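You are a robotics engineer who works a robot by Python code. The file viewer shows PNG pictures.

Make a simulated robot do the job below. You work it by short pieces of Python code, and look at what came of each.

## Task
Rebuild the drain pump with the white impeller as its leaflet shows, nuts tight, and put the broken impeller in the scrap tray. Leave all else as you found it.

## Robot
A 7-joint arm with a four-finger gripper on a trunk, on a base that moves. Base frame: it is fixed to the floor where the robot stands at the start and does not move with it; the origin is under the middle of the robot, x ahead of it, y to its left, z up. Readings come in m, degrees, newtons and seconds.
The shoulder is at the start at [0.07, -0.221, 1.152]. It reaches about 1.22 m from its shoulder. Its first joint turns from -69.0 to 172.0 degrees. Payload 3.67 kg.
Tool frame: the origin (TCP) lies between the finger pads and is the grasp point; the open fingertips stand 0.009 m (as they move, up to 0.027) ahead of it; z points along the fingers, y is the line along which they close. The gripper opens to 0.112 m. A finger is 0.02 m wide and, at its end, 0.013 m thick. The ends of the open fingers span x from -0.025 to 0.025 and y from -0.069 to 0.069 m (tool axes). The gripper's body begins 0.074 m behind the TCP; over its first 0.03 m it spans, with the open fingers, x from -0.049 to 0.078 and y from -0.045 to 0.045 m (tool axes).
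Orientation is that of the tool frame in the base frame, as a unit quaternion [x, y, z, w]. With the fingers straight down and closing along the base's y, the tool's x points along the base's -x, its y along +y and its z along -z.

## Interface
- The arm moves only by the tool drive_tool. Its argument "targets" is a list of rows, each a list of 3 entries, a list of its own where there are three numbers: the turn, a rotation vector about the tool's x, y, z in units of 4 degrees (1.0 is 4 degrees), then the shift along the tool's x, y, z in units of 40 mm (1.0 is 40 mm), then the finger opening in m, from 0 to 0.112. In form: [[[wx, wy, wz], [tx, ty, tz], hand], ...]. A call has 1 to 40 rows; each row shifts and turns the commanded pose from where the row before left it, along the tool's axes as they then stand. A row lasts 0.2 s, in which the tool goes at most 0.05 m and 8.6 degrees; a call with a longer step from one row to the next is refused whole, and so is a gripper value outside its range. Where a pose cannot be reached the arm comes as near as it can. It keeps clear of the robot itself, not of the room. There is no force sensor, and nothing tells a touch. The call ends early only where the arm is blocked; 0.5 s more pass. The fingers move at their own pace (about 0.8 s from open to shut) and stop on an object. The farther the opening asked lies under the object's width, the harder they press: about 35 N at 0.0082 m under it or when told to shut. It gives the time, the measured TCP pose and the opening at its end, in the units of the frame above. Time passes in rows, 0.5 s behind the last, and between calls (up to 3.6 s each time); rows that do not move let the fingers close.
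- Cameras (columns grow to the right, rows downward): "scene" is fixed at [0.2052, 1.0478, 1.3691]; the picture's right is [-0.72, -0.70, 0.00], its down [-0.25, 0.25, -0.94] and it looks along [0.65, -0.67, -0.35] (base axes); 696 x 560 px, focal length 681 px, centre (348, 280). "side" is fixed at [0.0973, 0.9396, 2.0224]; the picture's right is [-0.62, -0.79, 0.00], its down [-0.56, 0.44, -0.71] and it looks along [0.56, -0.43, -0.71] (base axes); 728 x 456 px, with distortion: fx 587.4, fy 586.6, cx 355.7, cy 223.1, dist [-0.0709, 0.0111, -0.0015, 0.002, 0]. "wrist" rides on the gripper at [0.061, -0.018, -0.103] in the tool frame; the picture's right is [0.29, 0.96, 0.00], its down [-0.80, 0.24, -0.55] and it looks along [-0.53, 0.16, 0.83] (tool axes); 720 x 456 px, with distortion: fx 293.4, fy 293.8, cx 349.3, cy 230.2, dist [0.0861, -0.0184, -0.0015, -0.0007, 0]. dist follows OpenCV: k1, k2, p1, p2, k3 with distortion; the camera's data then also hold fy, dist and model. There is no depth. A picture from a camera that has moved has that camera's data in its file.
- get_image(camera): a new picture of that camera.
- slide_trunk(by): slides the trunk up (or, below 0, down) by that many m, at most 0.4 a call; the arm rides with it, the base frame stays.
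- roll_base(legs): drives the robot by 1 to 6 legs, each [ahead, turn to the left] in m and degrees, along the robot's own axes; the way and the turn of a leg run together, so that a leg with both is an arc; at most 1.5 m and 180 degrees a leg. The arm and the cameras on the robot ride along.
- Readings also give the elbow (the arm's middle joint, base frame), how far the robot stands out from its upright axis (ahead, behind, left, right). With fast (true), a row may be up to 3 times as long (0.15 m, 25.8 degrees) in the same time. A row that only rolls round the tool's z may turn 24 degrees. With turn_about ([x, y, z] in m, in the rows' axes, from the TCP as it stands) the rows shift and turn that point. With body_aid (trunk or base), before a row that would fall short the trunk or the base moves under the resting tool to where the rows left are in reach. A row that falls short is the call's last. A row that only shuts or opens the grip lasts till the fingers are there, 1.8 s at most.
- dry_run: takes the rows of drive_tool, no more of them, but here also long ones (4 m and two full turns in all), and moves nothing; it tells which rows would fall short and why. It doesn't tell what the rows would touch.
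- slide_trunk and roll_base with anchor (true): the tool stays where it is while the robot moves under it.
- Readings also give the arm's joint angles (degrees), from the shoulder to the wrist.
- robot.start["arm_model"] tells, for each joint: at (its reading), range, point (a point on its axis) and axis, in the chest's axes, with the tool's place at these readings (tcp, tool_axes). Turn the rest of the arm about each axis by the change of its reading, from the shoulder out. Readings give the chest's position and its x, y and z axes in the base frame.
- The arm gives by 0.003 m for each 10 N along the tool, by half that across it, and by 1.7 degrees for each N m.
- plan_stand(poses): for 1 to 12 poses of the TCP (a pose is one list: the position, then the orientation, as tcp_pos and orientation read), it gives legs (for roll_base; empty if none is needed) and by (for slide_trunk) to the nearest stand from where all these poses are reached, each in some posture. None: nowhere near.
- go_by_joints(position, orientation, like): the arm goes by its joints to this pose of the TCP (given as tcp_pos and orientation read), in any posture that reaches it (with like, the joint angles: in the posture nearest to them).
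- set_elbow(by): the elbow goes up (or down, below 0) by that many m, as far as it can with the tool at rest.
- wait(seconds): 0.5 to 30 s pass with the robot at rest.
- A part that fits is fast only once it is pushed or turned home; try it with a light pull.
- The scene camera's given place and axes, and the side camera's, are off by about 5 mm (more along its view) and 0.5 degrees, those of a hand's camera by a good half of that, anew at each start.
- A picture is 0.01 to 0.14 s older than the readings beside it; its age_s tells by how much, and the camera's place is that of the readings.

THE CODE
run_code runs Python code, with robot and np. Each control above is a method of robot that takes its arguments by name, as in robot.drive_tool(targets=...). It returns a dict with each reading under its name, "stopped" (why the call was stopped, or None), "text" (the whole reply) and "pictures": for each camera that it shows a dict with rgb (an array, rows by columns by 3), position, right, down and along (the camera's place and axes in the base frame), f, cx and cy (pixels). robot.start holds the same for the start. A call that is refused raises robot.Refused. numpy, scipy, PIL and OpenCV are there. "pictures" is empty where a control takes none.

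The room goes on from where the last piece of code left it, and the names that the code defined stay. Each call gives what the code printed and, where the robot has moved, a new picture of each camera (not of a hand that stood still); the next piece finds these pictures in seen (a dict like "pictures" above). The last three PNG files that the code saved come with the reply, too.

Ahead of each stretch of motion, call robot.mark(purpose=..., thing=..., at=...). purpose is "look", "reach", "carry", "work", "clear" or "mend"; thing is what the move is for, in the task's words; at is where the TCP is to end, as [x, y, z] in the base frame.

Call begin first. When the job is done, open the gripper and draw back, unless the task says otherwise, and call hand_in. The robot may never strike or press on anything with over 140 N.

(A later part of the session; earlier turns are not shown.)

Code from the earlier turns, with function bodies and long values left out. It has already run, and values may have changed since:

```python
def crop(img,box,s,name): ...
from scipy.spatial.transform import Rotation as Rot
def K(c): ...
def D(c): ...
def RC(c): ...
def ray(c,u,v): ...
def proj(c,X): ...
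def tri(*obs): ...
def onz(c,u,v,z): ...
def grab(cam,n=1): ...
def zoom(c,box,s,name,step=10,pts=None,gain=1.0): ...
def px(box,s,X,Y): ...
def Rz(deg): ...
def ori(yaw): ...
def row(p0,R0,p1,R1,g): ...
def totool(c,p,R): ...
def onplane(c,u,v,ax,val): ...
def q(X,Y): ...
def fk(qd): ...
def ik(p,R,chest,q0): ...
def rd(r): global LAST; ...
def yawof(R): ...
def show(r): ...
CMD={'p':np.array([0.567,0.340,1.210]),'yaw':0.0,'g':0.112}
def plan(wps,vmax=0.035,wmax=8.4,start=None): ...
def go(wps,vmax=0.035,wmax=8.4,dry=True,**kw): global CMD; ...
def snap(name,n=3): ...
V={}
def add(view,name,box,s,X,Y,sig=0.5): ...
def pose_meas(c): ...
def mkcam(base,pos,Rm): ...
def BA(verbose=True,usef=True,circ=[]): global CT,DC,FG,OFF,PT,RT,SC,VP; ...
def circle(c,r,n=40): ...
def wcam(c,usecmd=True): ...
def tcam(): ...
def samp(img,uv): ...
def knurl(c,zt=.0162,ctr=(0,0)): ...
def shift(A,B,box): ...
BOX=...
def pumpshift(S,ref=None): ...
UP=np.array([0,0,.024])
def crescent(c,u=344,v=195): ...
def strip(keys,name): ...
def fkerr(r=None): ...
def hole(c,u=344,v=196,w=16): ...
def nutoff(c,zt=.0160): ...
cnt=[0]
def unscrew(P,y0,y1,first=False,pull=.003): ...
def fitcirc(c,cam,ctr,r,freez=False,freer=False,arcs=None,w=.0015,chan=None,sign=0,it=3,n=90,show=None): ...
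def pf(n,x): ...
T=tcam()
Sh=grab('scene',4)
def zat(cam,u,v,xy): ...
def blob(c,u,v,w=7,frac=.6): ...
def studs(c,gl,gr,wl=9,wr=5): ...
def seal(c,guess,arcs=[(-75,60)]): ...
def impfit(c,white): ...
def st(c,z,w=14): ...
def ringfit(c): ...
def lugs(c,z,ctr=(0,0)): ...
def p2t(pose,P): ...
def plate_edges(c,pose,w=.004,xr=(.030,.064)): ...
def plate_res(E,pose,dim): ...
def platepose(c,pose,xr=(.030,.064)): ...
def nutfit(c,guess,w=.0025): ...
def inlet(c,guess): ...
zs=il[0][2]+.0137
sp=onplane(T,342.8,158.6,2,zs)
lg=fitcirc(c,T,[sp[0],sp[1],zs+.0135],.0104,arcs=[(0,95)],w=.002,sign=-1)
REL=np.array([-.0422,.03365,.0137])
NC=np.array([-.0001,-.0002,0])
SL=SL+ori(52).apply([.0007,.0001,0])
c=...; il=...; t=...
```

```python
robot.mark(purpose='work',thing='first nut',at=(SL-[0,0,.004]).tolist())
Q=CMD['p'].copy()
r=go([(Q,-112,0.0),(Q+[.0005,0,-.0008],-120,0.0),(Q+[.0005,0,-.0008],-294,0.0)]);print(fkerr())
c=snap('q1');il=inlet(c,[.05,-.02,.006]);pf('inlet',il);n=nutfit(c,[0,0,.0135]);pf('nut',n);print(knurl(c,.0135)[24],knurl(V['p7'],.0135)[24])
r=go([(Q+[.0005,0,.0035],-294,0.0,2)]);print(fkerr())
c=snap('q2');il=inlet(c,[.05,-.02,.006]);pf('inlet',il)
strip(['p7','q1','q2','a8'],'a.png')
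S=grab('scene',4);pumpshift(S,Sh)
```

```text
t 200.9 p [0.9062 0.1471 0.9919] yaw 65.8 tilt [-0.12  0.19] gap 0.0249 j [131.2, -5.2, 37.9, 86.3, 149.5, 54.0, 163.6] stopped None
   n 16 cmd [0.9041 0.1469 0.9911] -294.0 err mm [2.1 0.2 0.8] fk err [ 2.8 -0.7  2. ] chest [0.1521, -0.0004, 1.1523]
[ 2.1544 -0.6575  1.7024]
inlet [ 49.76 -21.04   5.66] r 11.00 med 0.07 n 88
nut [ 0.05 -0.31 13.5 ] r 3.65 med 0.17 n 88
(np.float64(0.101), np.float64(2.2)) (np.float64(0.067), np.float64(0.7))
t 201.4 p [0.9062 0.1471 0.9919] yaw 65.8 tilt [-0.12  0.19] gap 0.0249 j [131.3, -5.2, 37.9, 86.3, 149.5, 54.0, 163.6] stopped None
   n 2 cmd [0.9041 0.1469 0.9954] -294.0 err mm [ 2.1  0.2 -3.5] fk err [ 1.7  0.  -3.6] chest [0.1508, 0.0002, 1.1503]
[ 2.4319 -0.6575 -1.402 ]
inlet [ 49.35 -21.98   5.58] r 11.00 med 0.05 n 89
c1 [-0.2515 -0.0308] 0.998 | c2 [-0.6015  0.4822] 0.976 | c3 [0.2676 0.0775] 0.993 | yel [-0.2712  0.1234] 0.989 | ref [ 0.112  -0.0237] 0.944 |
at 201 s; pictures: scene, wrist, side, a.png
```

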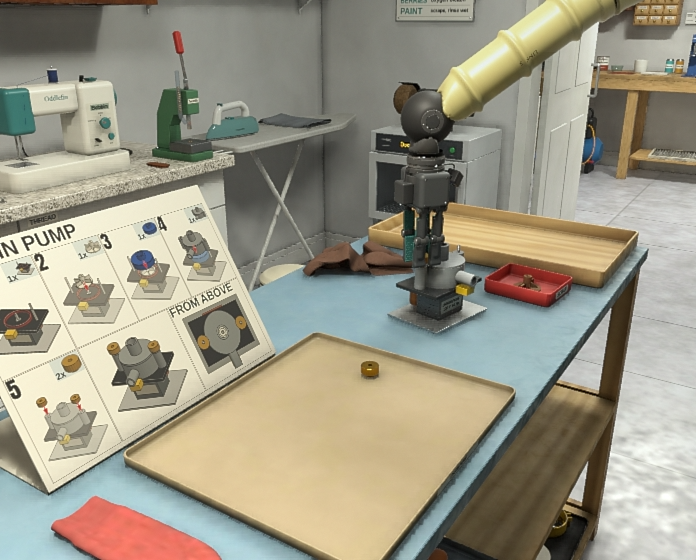

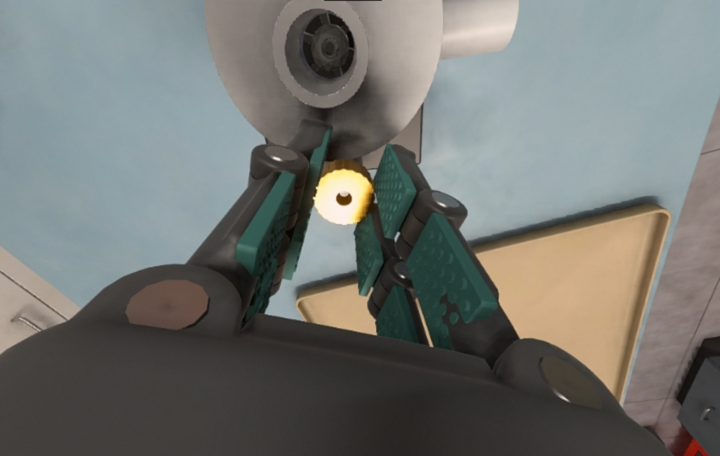

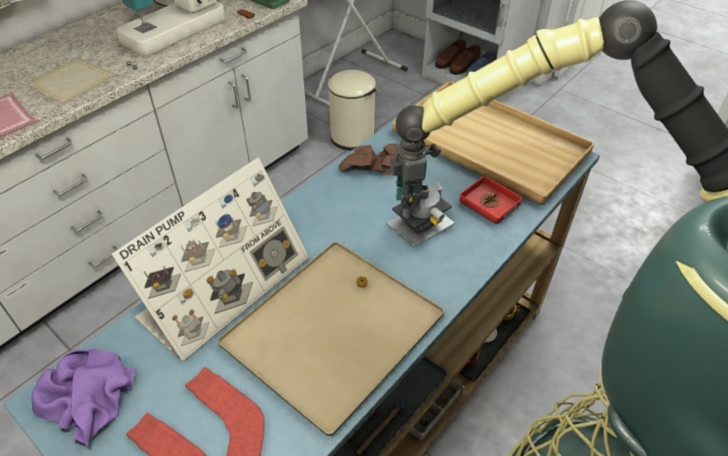

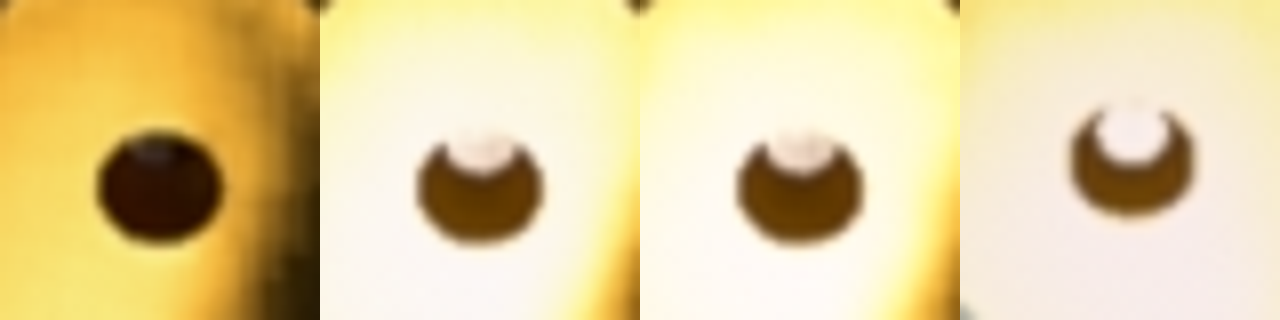

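```python
def rewind(P,ya,yb,rel=0.0):
    """let go at ya, come back at yb"""
    go([(CMD['p']+[0,0,rel],ya,0.036),(P+UP,ya+8,0.036,2),(P+UP,yb-8,0.036),(P,yb,0.036,2)])
    cnt[0]+=1
    c=snap('g%d'%cnt[0],2);n=nutfit(c,[0,0,.0152],w=.003);t=n[0].copy();t[2]=0;pf('   nut',n)
    assert np.linalg.norm(t)<.004 and n[2]<.3
    w=[]
    if np.linalg.norm(t)>.0009: P=P+ori(yb).apply(t*.8);w=[(P,yb,CMD['g'])]
    return P,w
def screw(P,ya,yb,rel=0.0,end=None):
    P,w=rewind(P,ya,yb,rel)
    end=ya if end is None else end
    Pm=P+[.0004,0,-.0013]
    go(w+[(P,yb,0.0),(P,yb-141,0.0),(Pm,yb-149,0.0),(Pm,end,0.0)])
    c=snap('e%d'%cnt[0],2);n=nutfit(c,[0,0,.0152]);pf('   nut end',n);print('   fkerr',fkerr().round(1),'knurl',knurl(c,.0152,n[0][:2])[24],knurl(V['g%d'%cnt[0]],.0152)[24])
    return P-[0,0,.00096]
PL=np.array([SL[0],SL[1],0.9945]);k0=cnt[0]+1
PL=screw(PL,-294,52,rel=-.0025);pumpshift(grab('scene',3),Sh)
PL=screw(PL,-294,52);pumpshift(grab('scene',3),Sh)
strip(['q2']+['e%d'%k for k in range(k0,cnt[0]+1)]+['a8'],'a.png')
```

```text
t 205.8 p [0.9083 0.1464 0.992 ] yaw 51.5 tilt [-0.2   0.16] gap 0.0358 j [101.7, 12.5, 81.2, 86.1, 102.2, 84.6, -159.4] stopped None
   n 20 cmd [0.9036 0.1469 0.9945] 52.0 err mm [ 4.7 -0.5 -2.5] fk err [ 3.4 -1.3 -2.9] chest [0.1517, -0.001, 1.1513]
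   nut [-0.02  1.01 15.2 ] r 3.65 med 0.15 n 90
t 210.4 p [0.9061 0.1465 0.9913] yaw 65.7 tilt [0.07 0.32] gap 0.0258 j [129.0, -2.6, 41.7, 86.4, 143.5, 55.9, 167.7] stopped None
   n 18 cmd [0.9033 0.1475 0.9932] -294.0 err mm [ 2.8 -1.  -1.9] fk err [ 2.4 -1.2 -2.3] chest [0.1515, -0.0009, 1.1513]
   nut end [ 0.03 -0.23 15.2 ] r 3.65 med 0.10 n 85
   fkerr [ 2.5 -0.7 -1. ] knurl (np.float64(0.08), np.float64(1.8)) (np.float64(0.014), np.float64(-5.6))
c1 [-0.2021 -0.0371] 0.999 | c2 [-0.433   0.3749] 0.979 | c3 [0.2318 0.1138] 0.993 | yel [-0.3827  0.1018] 0.99 | ref [0.0896 0.0019] 0.947 | 
t 215.3 p [0.9062 0.1477 0.9923] yaw 51.8 tilt [-0.1  -0.05] gap 0.0357 j [101.1, 12.4, 82.0, 86.1, 101.3, 85.5, -159.2] stopped None
   n 20 cmd [0.9029 0.1475 0.9935] 52.0 err mm [ 3.3  0.2 -1.2] fk err [ 4.4 -0.8 -1. ] chest [0.1526, -0.0008, 1.1523]
   nut [ 0.38 -0.58 15.2 ] r 3.65 med 0.11 n 90
t 219.5 p [0.906  0.1479 0.9922] yaw 65.5 tilt [-0.12  0.19] gap 0.0247 j [127.3, -0.8, 44.6, 86.4, 139.3, 57.8, 170.5] stopped None
   n 17 cmd [0.9033 0.1475 0.9922] -294.0 err mm [ 2.7  0.4 -0. ] fk err [ 1.4  0.4 -1. ] chest [0.1511, 0.0006, 1.1512]
   nut end [ 0.3  -0.26 15.2 ] r 3.65 med 0.12 n 90
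   fkerr [ 1.9 -0.6  0.4] knurl (np.float64(0.092), np.float64(-0.2)) (np.float64(0.084), np.float64(1.0))
c1 [-0.2324  0.0964] 0.995 | c2 [-0.3105  0.138 ] 0.991 | c3 [-0.0108 -0.0281] 0.996 | yel [-0.3673  0.1215] 0.99 | ref [0.0389 0.0063] 0.947 |
at 220 s; pictures: scene, wrist, side, a.png
```

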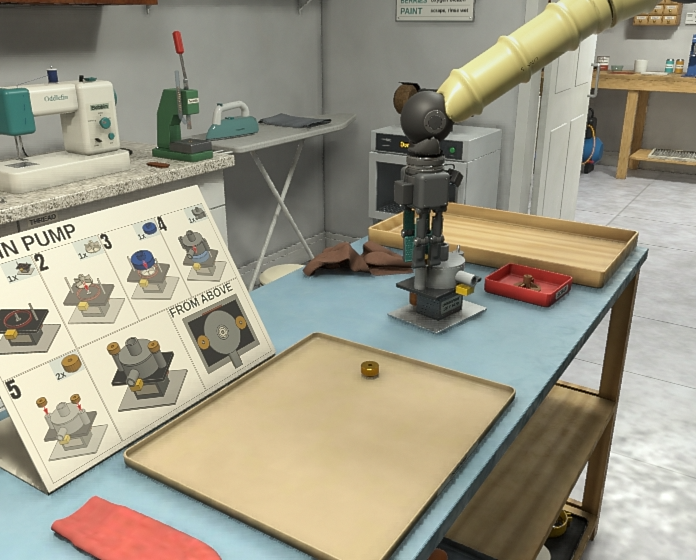

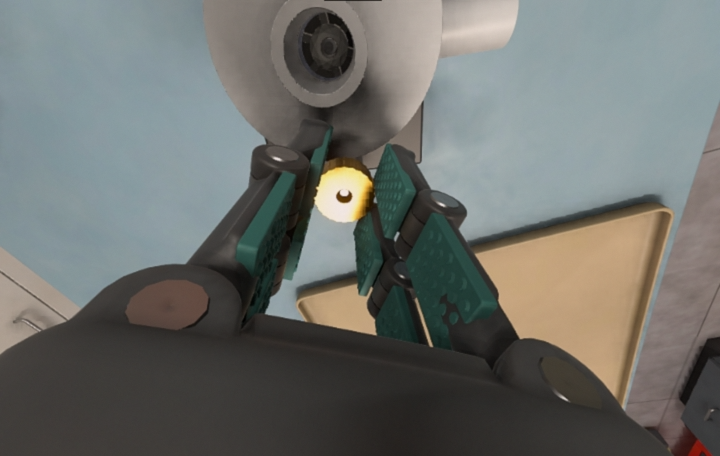

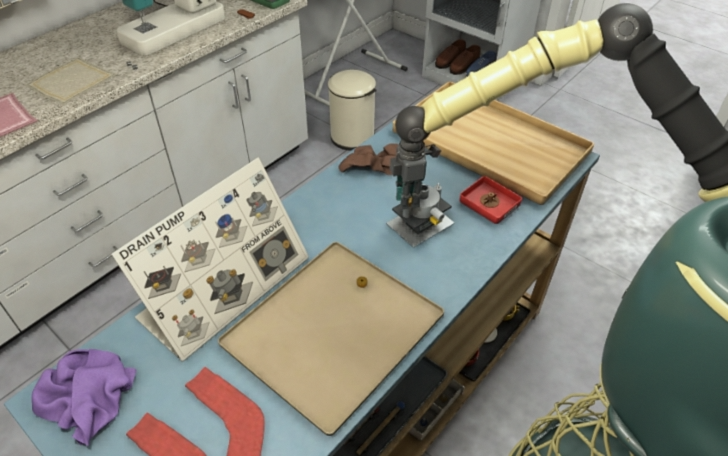

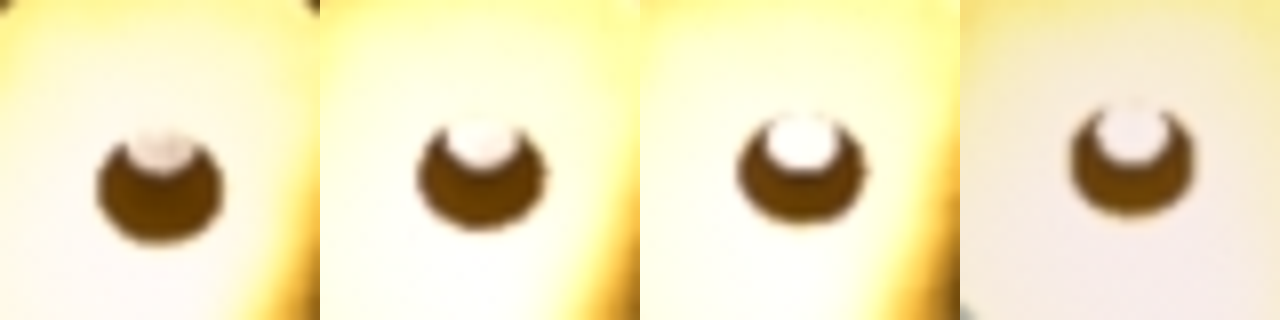

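```python
Sp=grab('scene',4)
PL=screw(PL,-294,52,end=-230);S=grab('scene',4);pumpshift(S,Sp)
k1=cnt[0]
rot=abs(shift(Sp,S,BOX['c3'])[0][0])
if rot<1.0:
    r=go([(CMD['p'],-284,0.0,4)]);c=snap('q4');n=nutfit(c,[0,0,.0152]);pf('nut',n);print(knurl(c,.0152,n[0][:2])[24])
    S=grab('scene',4);pumpshift(S,Sp)
strip(['e%d'%(k1-1),'e%d'%k1,'q4','a3'],'a.png')
zoom(S,(385,215,495,340),9,'c.png',gain=1.3)
```

```text
t 224.9 p [0.9061 0.1463 0.9927] yaw 51.7 tilt [0.   0.26] gap 0.0357 j [100.6, 12.7, 82.9, 86.4, 100.7, 85.9, -159.1] stopped None
   n 20 cmd [0.9029 0.1475 0.9926] 52.0 err mm [ 3.2 -1.2  0.1] fk err [ 2.  -0.   0.7] chest [0.151, 0.0005, 1.1513]
   nut [-0.48 -0.43 15.2 ] r 3.65 med 0.15 n 90
t 228.5 p [0.9057 0.1482 0.9918] yaw 129.2 tilt [-0.01  0.26] gap 0.0259 j [118.2, 6.4, 58.3, 86.3, 122.6, 67.0, 115.8] stopped None
   n 14 cmd [0.9033 0.1475 0.9913] -230.0 err mm [2.4 0.7 0.5] fk err [2.1 0.6 0.5] chest [0.1506, 0.0002, 1.1517]
   nut end [-0.33 -0.34 15.2 ] r 3.65 med 0.15 n 90
   fkerr [3.  0.1 0.9] knurl (np.float64(0.149), np.float64(-2.6)) (np.float64(0.088), np.float64(0.4))
c1 [-0.0341  0.0188] 1.0 | c2 [-0.1744  0.069 ] 0.998 | c3 [ 0.021  -0.0331] 0.996 | yel [0.0668 0.0338] 0.994 | ref [-0.0105  0.0367] 0.999 | 
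t 229.9 p [0.9052 0.1482 0.9916] yaw 75.3 tilt [0.02 0.16] gap 0.0259 j [123.3, 2.7, 50.5, 86.4, 131.3, 61.5, 165.4] stopped None
   n 4 cmd [0.9033 0.1475 0.9913] -284.0 err mm [1.9 0.7 0.3] fk err [ 1.6 -0.9 -0.1] chest [0.1505, -0.0004, 1.1533]
nut [-0.33 -0.39 15.2 ] r 3.65 med 0.13 n 90
(np.float64(0.125), np.float64(-2.9))
c1 [-0.0469  0.0089] 1.0 | c2 [-0.1656  0.0728] 0.997 | c3 [-0.0214 -0.0033] 0.996 | yel [0.0634 0.0373] 0.994 | ref [-0.0285  0.0209] 1.0 |
at 230 s; pictures: scene, wrist, side, a.png, c.png
```

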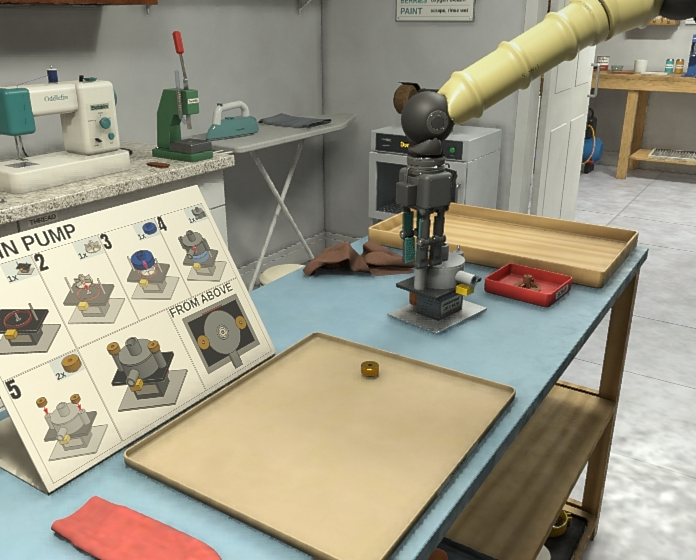

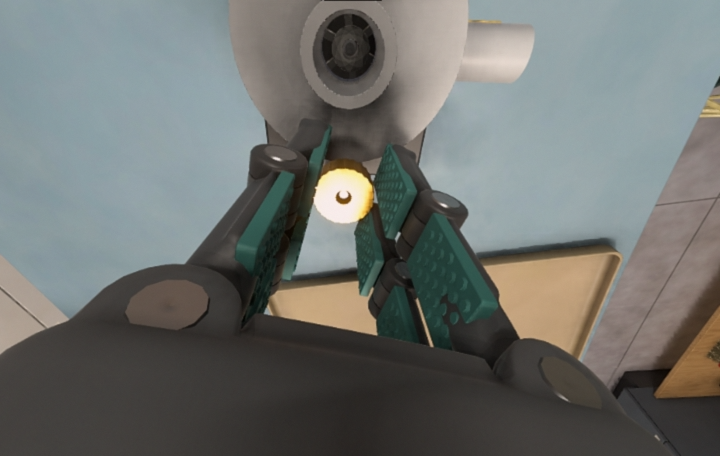

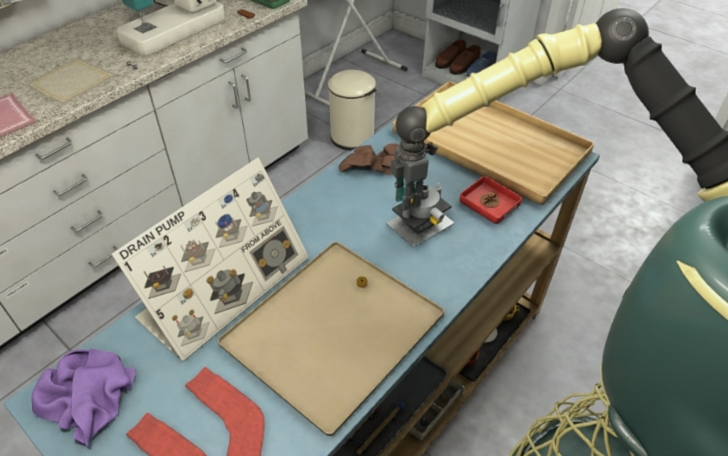

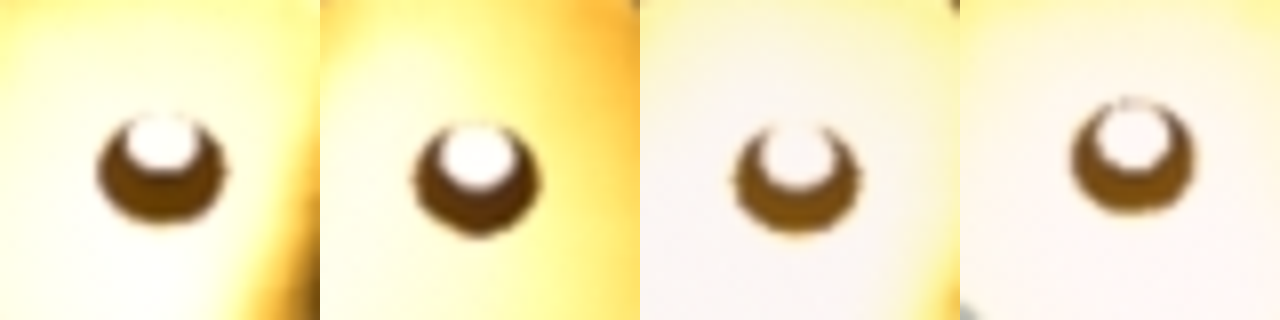

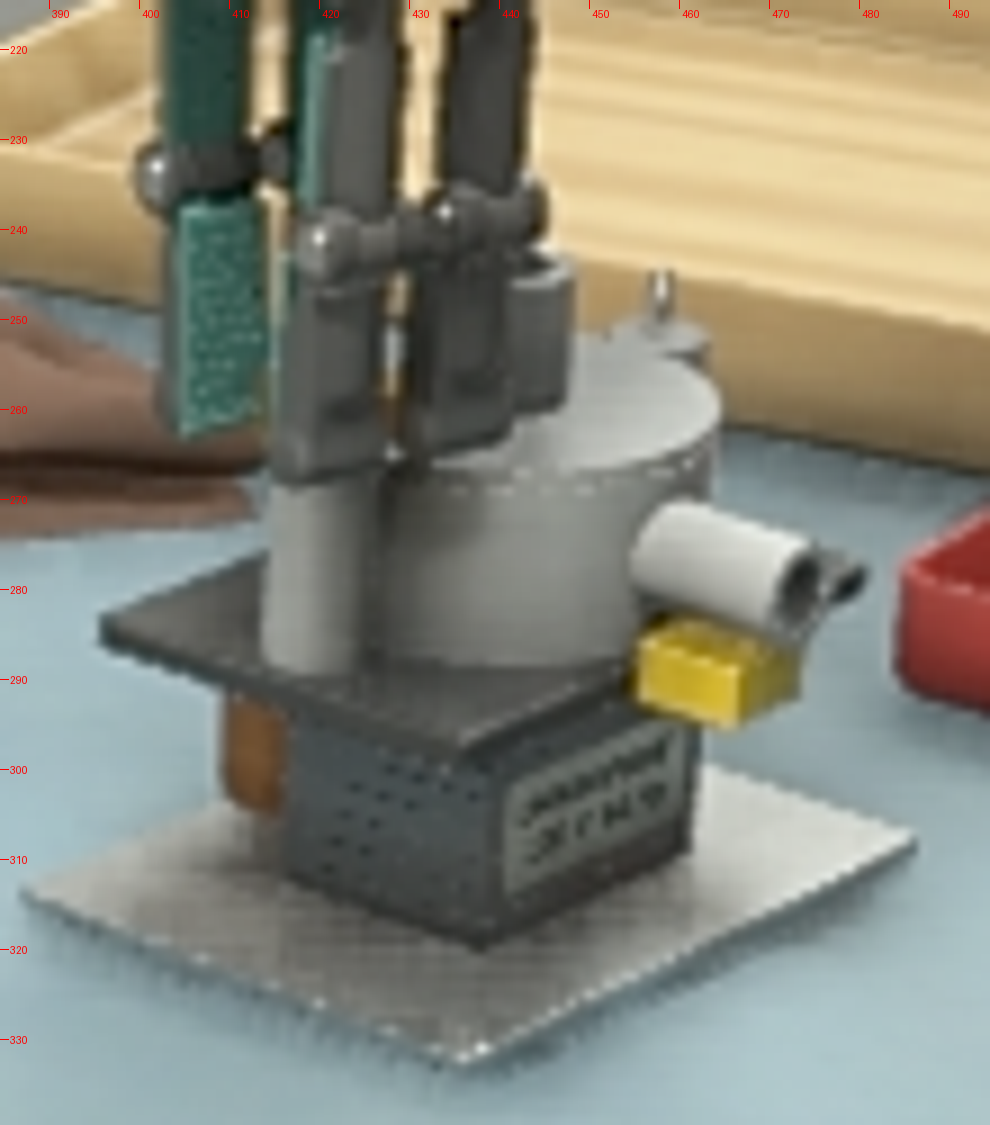

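```python
def wrap(a,p): return (a+p/2)%p-p/2
def pumprot(Sa,Sb):
    """degrees clockwise, from two base-plate corners"""
    P=[]
    for k,uv in(('c1',(388,314)),('c3',(486,308))):
        d=shift(Sa,Sb,BOX[k])[0];P.append((onz(SC,*uv,.8524),onz(SC,*(np.array(uv)+d),.8524)))
    a=P[1][0]-P[0][0];b=P[1][1]-P[0][1]
    return -np.degrees(np.arctan2(b[1],b[0])-np.arctan2(a[1],a[0])),(P[1][1]-P[1][0])*1000
def state(tag):
    c=snap(tag,2);n=nutfit(c,[0,0,.0152]);k=knurl(c,.0152,n[0][:2])[24]
    ye=wrap(yawof(Rot.from_quat(LAST['orientation']))-CMD['yaw'],360)
    yf=wrap(yawof(fk(LAST['joint angles'])[1])-CMD['yaw'],360)
    return n[0]*1000,k,ye,yf
PL,w=rewind(PL+[0,0,.0002],-284,-60)
go(w+[(PL,-60,0.0),(PL-[0,0,.002],-68,0.0),(PL-[0,0,.002],-100,0.0)])
Sp=grab('scene',4);s0=state('t0');print(s0);y=-100;ph=s0[1][1]
for i in range(14):
    y-=10
    go([(CMD['p'],y,0.0)],dry=False);s=state('t%d'%(i+1));S=grab('scene',3)
    try: pr=pumprot(Sp,S)
    except Exception as e: pr=(99,0)
    print(y,s,'pump',pr)
    if abs(pr[0])>1.2 or abs(wrap(s[1][1]-ph,15))>2.5: break
zoom(S,(375,215,505,345),8,'c.png',gain=1.3);zoom(V['t%d'%(i+1)],(300,150,390,240),10,'a.png')
```

```text
t 233.4 p [0.9057 0.148  0.9892] yaw -60.3 tilt [0. 0.] gap 0.0357 j [104.6, 11.8, 76.9, 86.3, 105.1, 81.2, -48.0] stopped None
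   n 14 cmd [0.9029 0.1475 0.9918] -60.0 err mm [ 2.8  0.5 -2.6] fk err [ 2.5  0.4 -2. ] chest [0.151, 0.0, 1.1533]
   nut [-0.84 -0.51 15.2 ] r 3.65 med 0.08 n 84
t 235.0 p [0.9056 0.1463 0.9898] yaw -100.6 tilt [ 0.16 -0.01] gap 0.0256 j [106.7, 11.4, 74.2, 86.5, 107.3, 79.0, -8.3] stopped None
   n 5 cmd [0.9029 0.1467 0.9898] -100.0 err mm [ 2.7 -0.4 -0. ] fk err [ 2.5  0.2 -0.5] chest [0.1512, -0.0005, 1.1516]
(array([ 0.1257, -0.0774, 15.2   ]), (np.float64(0.14), np.float64(-1.6)), np.float64(-0.5502539505899904), np.float64(-0.5285901353877875))
t 235.6 p [0.9056 0.1463 0.9897] yaw -110.4 tilt [0.09 0.07] gap 0.0256 j [107.3, 11.3, 73.4, 86.5, 108.0, 78.4, 1.4] stopped None
   n 1 cmd [0.9029 0.1467 0.9898] -110.0 err mm [ 2.7 -0.4 -0.1] fk err [ 2.6 -0.2  0. ] chest [0.151, -0.0004, 1.1517]
-110 (array([ 0.1173, -0.0607, 15.2   ]), (np.float64(0.136), np.float64(-1.4)), np.float64(-0.3632373167521905), np.float64(-0.49689467220593997)) pump (np.float64(-0.02029453131963988), array([-0.0031, -0.0102,  0.    ]))
t 236.1 p [0.9055 0.1464 0.9897] yaw -120.4 tilt [0. 0.] gap 0.0256 j [108.0, 11.1, 72.4, 86.6, 108.8, 77.6, 11.1] stopped None
   n 1 cmd [0.9029 0.1467 0.9898] -120.0 err mm [ 2.6 -0.3 -0.1] fk err [ 2.  -0.1 -0.6] chest [0.151, -0.0003, 1.1517]
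-120 (array([ 0.1023, -0.0632, 15.2   ]), (np.float64(0.109), np.float64(-1.3)), np.float64(-0.41076559166782545), np.float64(-0.3742010759202117)) pump (np.float64(-0.019990081542791138), array([-0.0104, -0.0774,  0.    ]))
t 236.6 p [0.9054 0.1464 0.9897] yaw -130.2 tilt [0.1  0.05] gap 0.0256 j [108.7, 10.8, 71.5, 86.6, 109.6, 76.9, 20.7] stopped None
   n 1 cmd [0.9029 0.1467 0.9898] -130.0 err mm [ 2.5 -0.3 -0.1] fk err [ 1.5  0.8 -0.3] chest [0.1509, -0.0003, 1.1517]
-130 (array([ 0.0273, -0.0529, 15.2   ]), (np.float64(0.147), np.float64(-0.5)), np.float64(-0.2015551843628316), np.float64(-0.14113410692550588)) pump (np.float64(-0.035017061505122585), array([ 0.0038, -0.0465,  0.    ]))
t 237.1 p [0.9053 0.1465 0.9897] yaw -140.2 tilt [0.11 0.04] gap 0.0256 j [109.4, 10.6, 70.5, 86.6, 110.4, 76.2, 30.6] stopped None
   n 1 cmd [0.9029 0.1467 0.9898] -140.0 err mm [ 2.4 -0.2 -0.1] fk err [ 1.9 -0.1 -0.6] chest [0.151, -0.0003, 1.1517]
-140 (array([ 0.0717, -0.0768, 15.2   ]), (np.float64(0.202), np.float64(-0.7)), np.float64(-0.22963309013070443), np.float64(-0.3557949699648759)) pump (np.float64(0.06640379369036953), array([-0.0492, -0.0642,  0.    ]))
t 237.6 p [0.9053 0.1466 0.9897] yaw -149.9 tilt [ 0.25 -0.05] gap 0.0256 j [110.1, 10.3, 69.5, 86.6, 111.3, 75.4, 39.8] stopped None
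   n 1 cmd [0.9029 0.1467 0.9898] -150.0 err mm [ 2.4 -0.1 -0.1] fk err [ 1.7  0.3 -1.2] chest [0.1511, -0.0004, 1.1516]
-150 (array([ 0.1475, -0.0998, 15.2   ]), (np.float64(0.078), np.float64(-2.5)), np.float64(0.12875217067269773), np.float64(0.17634412667916877)) pump (np.float64(0.018712283707508028), array([-0.0405, -0.0154,  0.    ]))
t 238.2 p [0.9054 0.1468 0.9897] yaw -159.4 tilt [0.11 0.02] gap 0.0256 j [110.9, 10.0, 68.5, 86.5, 112.3, 74.7, 49.0] stopped None
   n 1 cmd [0.9029 0.1467 0.9898] -160.0 err mm [ 2.5  0.1 -0.1] fk err [ 2.1  0.7 -0.1] chest [0.1511, -0.0002, 1.1516]
-160 (array([ 0.1003, -0.1138, 15.2   ]), (np.float64(0.091), np.float64(-2.3)), np.float64(0.6199609682107905), np.float64(0.5675781293298598)) pump (np.float64(0.0333810431874372), array([-0.011 ,  0.1157,  0.    ]))
t 238.7 p [0.9057 0.1468 0.9896] yaw -169.2 tilt [0.1  0.12] gap 0.0256 j [111.6, 9.7, 67.4, 86.5, 113.3, 73.8, 58.4] stopped None
   n 1 cmd [0.9029 0.1467 0.9898] -170.0 err mm [ 2.8  0.1 -0.2] fk err [ 1.9  0.6 -0.9] chest [0.1509, -0.0002, 1.1517]
-170 (array([-0.2467, -0.1797, 15.2   ]), (np.float64(0.112), np.float64(4.8)), np.float64(0.7828143093291544), np.float64(0.7852708372441555)) pump (np.float64(0.047784401024575714), array([-0.0045, -0.0853,  0.    ]))
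at 239 s; pictures: scene, wrist, side, c.png, a.png
```

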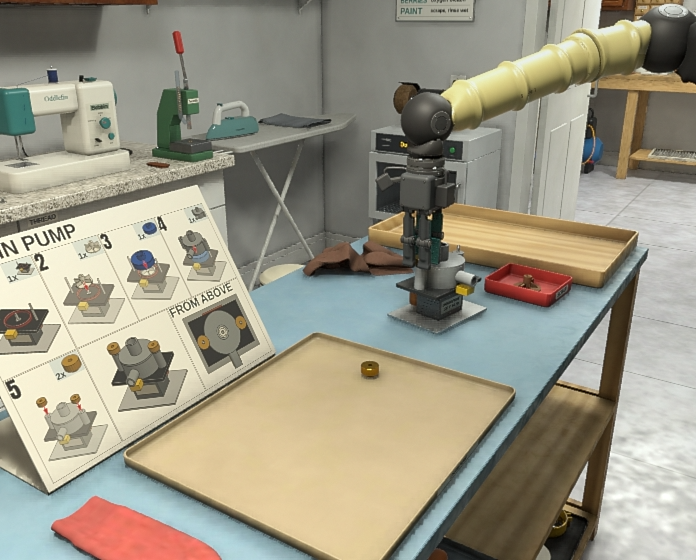

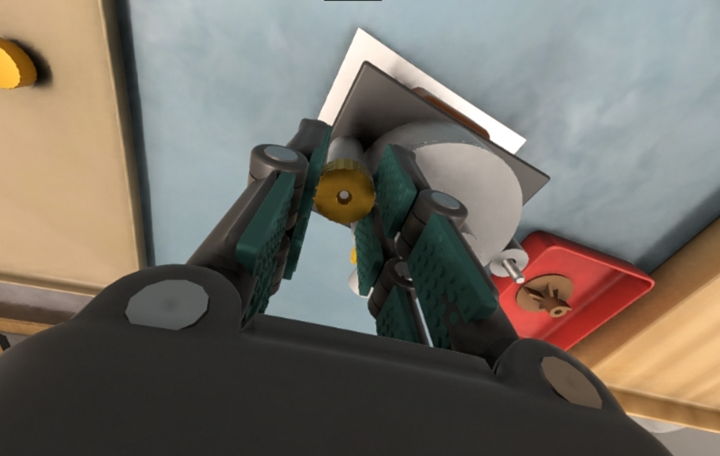

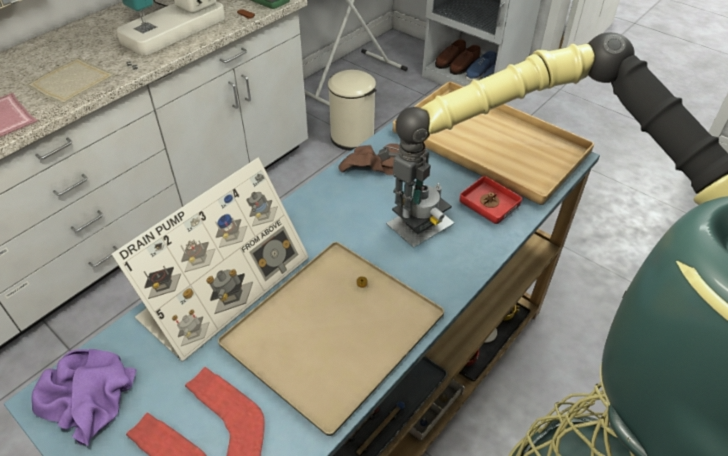

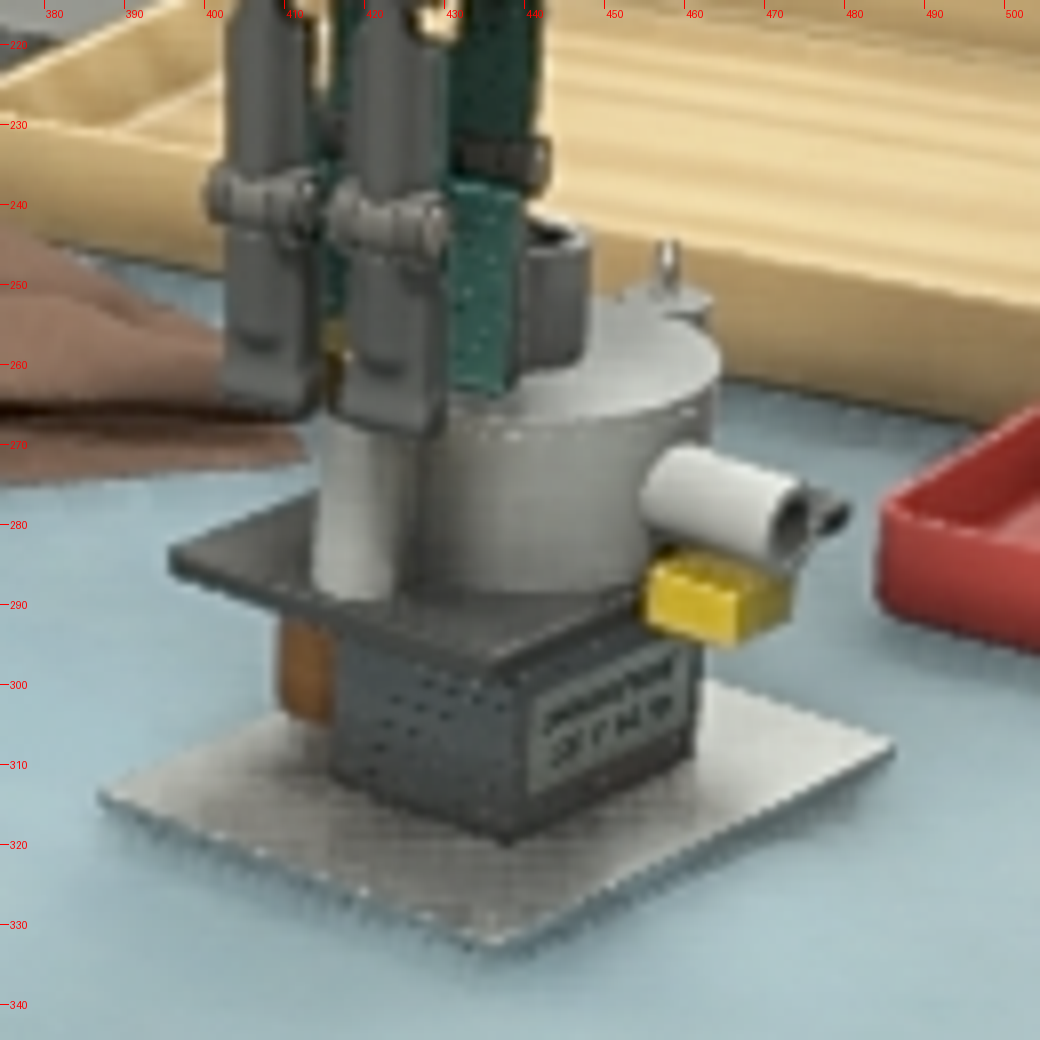

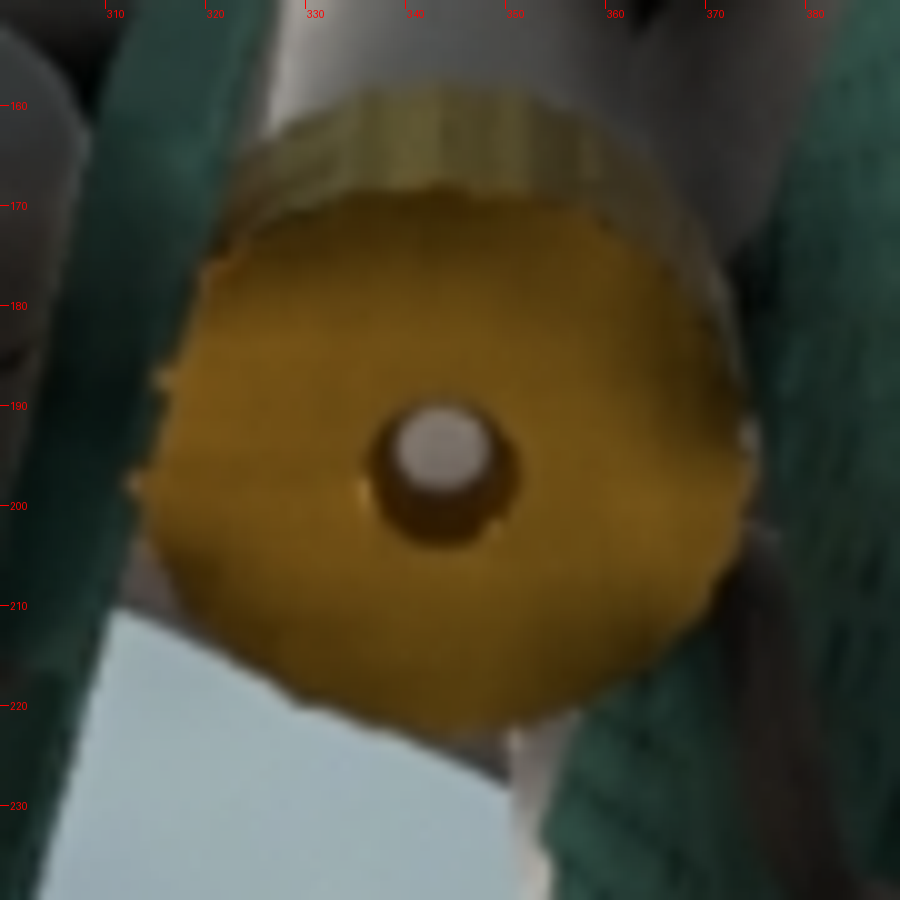

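```python
robot.mark(purpose='clear',thing='first nut',at=(PL+[0,0,.035]).tolist())
r=go([(PL-[0,0,.0005],-170,0.036),(PL-[0,0,.0005],-170,0.036),(PL+[0,0,.035],-162,0.038,2)])
NG2=np.array([0.8315,0.3565,0.8868])
robot.mark(purpose='reach',thing='second nut',at=NG2.tolist())
r=go([([0.875,0.24,1.03],-115,0.04),([0.838,0.34,0.965],-60,0.04),(NG2+[0,0,.03],-40,0.04,2)])
c=snap('u1');zoom(c,(270,100,420,250),6,'a.png')
S=grab('scene',4);zoom(S,(385,215,495,340),9,'c.png',gain=1.3)
```

```text
t 240.3 p [0.9062 0.1465 1.0242] yaw -162.2 tilt [0.08 0.24] gap 0.0386 j [112.9, 10.2, 69.5, 85.8, 114.3, 76.6, 50.8] stopped None
   n 4 cmd [0.9029 0.1467 1.0268] -162.0 err mm [ 3.3 -0.2 -2.6] fk err [ 3.1 -0.3 -2.3] chest [0.1513, -0.0005, 1.1517]
t 244.0 p [0.8361 0.3568 0.9151] yaw -40.5 tilt [-0.12 -0.32] gap 0.0396 j [98.3, -9.1, 77.6, 73.8, 102.0, 79.5, -58.7] stopped None
   n 16 cmd [0.8315 0.3565 0.9168] -40.0 err mm [ 4.6  0.3 -1.7] fk err [ 2.9  0.  -2.9] chest [0.1513, -0.0003, 1.1517]
at 244 s; pictures: scene, wrist, side, a.png, c.png
```

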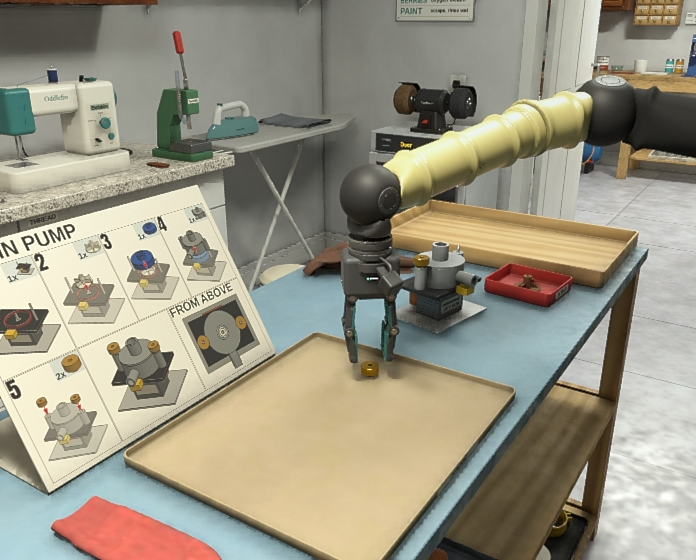

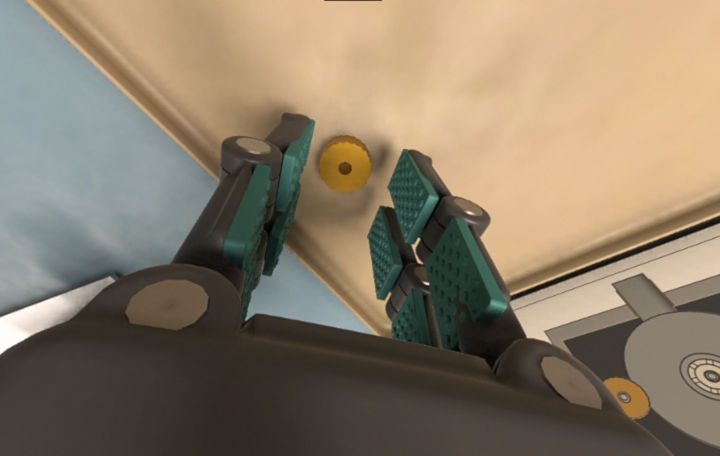

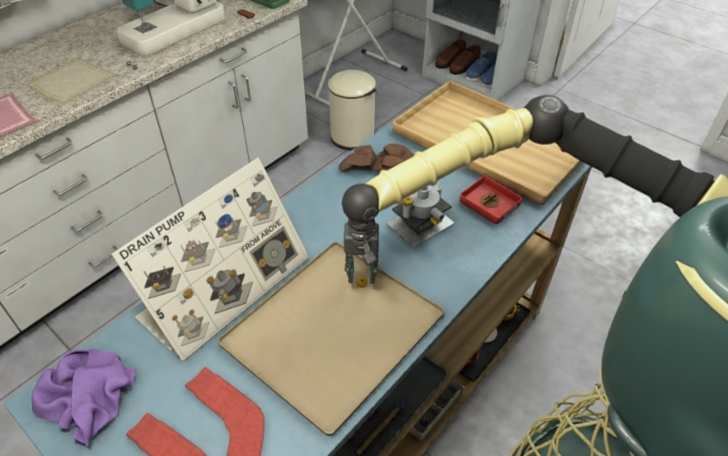

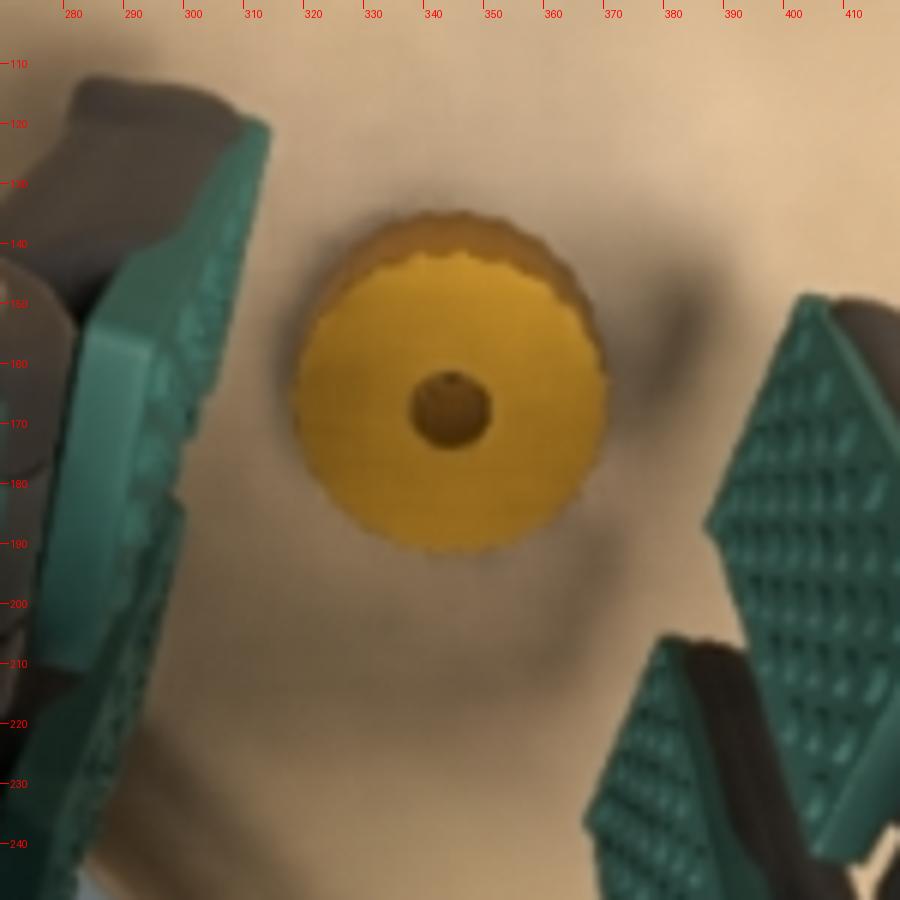

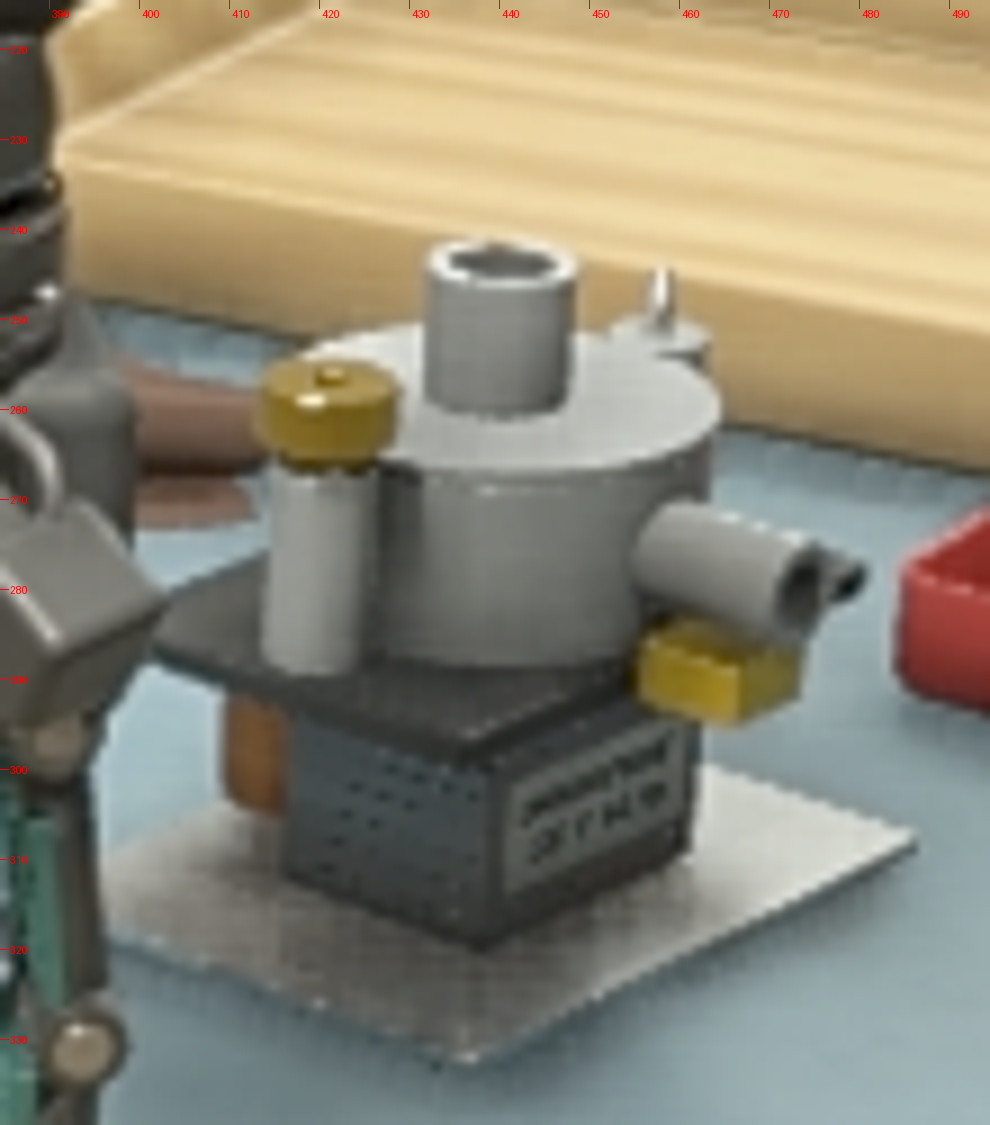

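```python
n=nutfit(c,onplane(T,344.7,167.9,2,.044));pf('nut',n)
t=n[0].copy();t[2]=0
NG2=NG2+ori(-40).apply(t*.9+[.0005,0,0])
r=go([(NG2+[0,0,.015],-40,0.04),(NG2,-40,0.04,2)])
c=snap('u2');n=nutfit(c,[0,0,.0143],w=.003);pf('nut',n)
t=n[0].copy();t[2]=0
assert np.linalg.norm(t)<.0035 and n[2]<.2
w=[]
if np.linalg.norm(t)>.001: NG2=NG2+ori(-40).apply(t*.7);w=[(NG2,-40,0.034)]
r=go(w+[(NG2,-40,0.0)])
c=snap('u3');n=nutfit(c,[0,0,.0143]);pf('nut',n)
assert .0235<r['finger_gap']<.0262
SR=np.array([0.9024,0.0388,0.9945])
robot.mark(purpose='carry',thing='second nut',at=SR.tolist())
r=go([(NG2+[0,0,.04],-32,0.0,2),([0.84,0.29,1.01],-8,0.0),([0.872,0.16,1.06],22,0.0),([0.897,0.06,1.065],42,0.0),(SR+[0,0,.056],49,0.0,2)])
c=snap('u4');n=nutfit(c,[0,0,.0143]);pf('nut',n)
zoom(c,(240,20,480,280),4,'a.png',pts=n[3]);zoom(c,(315,115,375,175),14,'b.png')
```

```text
nut [ 1.77 -0.48 44.  ] r 3.65 med 0.10 n 90
t 245.1 p [0.8344 0.3582 0.885 ] yaw -40.6 tilt [-0.08 -0.21] gap 0.0396 j [96.6, -9.5, 76.2, 73.4, 100.8, 77.9, -58.4] stopped None
   n 3 cmd [0.8296 0.3575 0.8868] -40.0 err mm [ 4.8  0.7 -1.8] fk err [ 5.1  0.1 -2.3] chest [0.1512, -0.0003, 1.1517]
nut [-0.6  -1.57 14.3 ] r 3.65 med 0.12 n 90
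t 245.8 p [0.8338 0.3567 0.8846] yaw -40.6 tilt [-0.19 -0.18] gap 0.0254 j [96.6, -9.4, 76.2, 73.6, 100.8, 77.9, -58.4] stopped None
   n 2 cmd [0.8292 0.3564 0.8868] -40.0 err mm [ 4.6  0.3 -2.2] fk err [ 4.8  0.5 -2.7] chest [0.1514, -0.0002, 1.1516]
nut [-0.05 -0.29 14.3 ] r 3.65 med 0.07 n 90
t 249.5 p [0.9051 0.0366 1.0497] yaw 48.7 tilt [0.1  0.05] gap 0.0254 j [102.3, 23.8, 86.7, 93.3, 101.2, 91.1, -159.4] stopped None
   n 16 cmd [0.9024 0.0388 1.0505] 49.0 err mm [ 2.7 -2.2 -0.8] fk err [ 2.  -1.7 -2.3] chest [0.1512, -0.0007, 1.1513]
nut [-0.08 -0.2  14.3 ] r 3.65 med 0.12 n 90
at 249 s; pictures: scene, wrist, side, a.png, b.png
```

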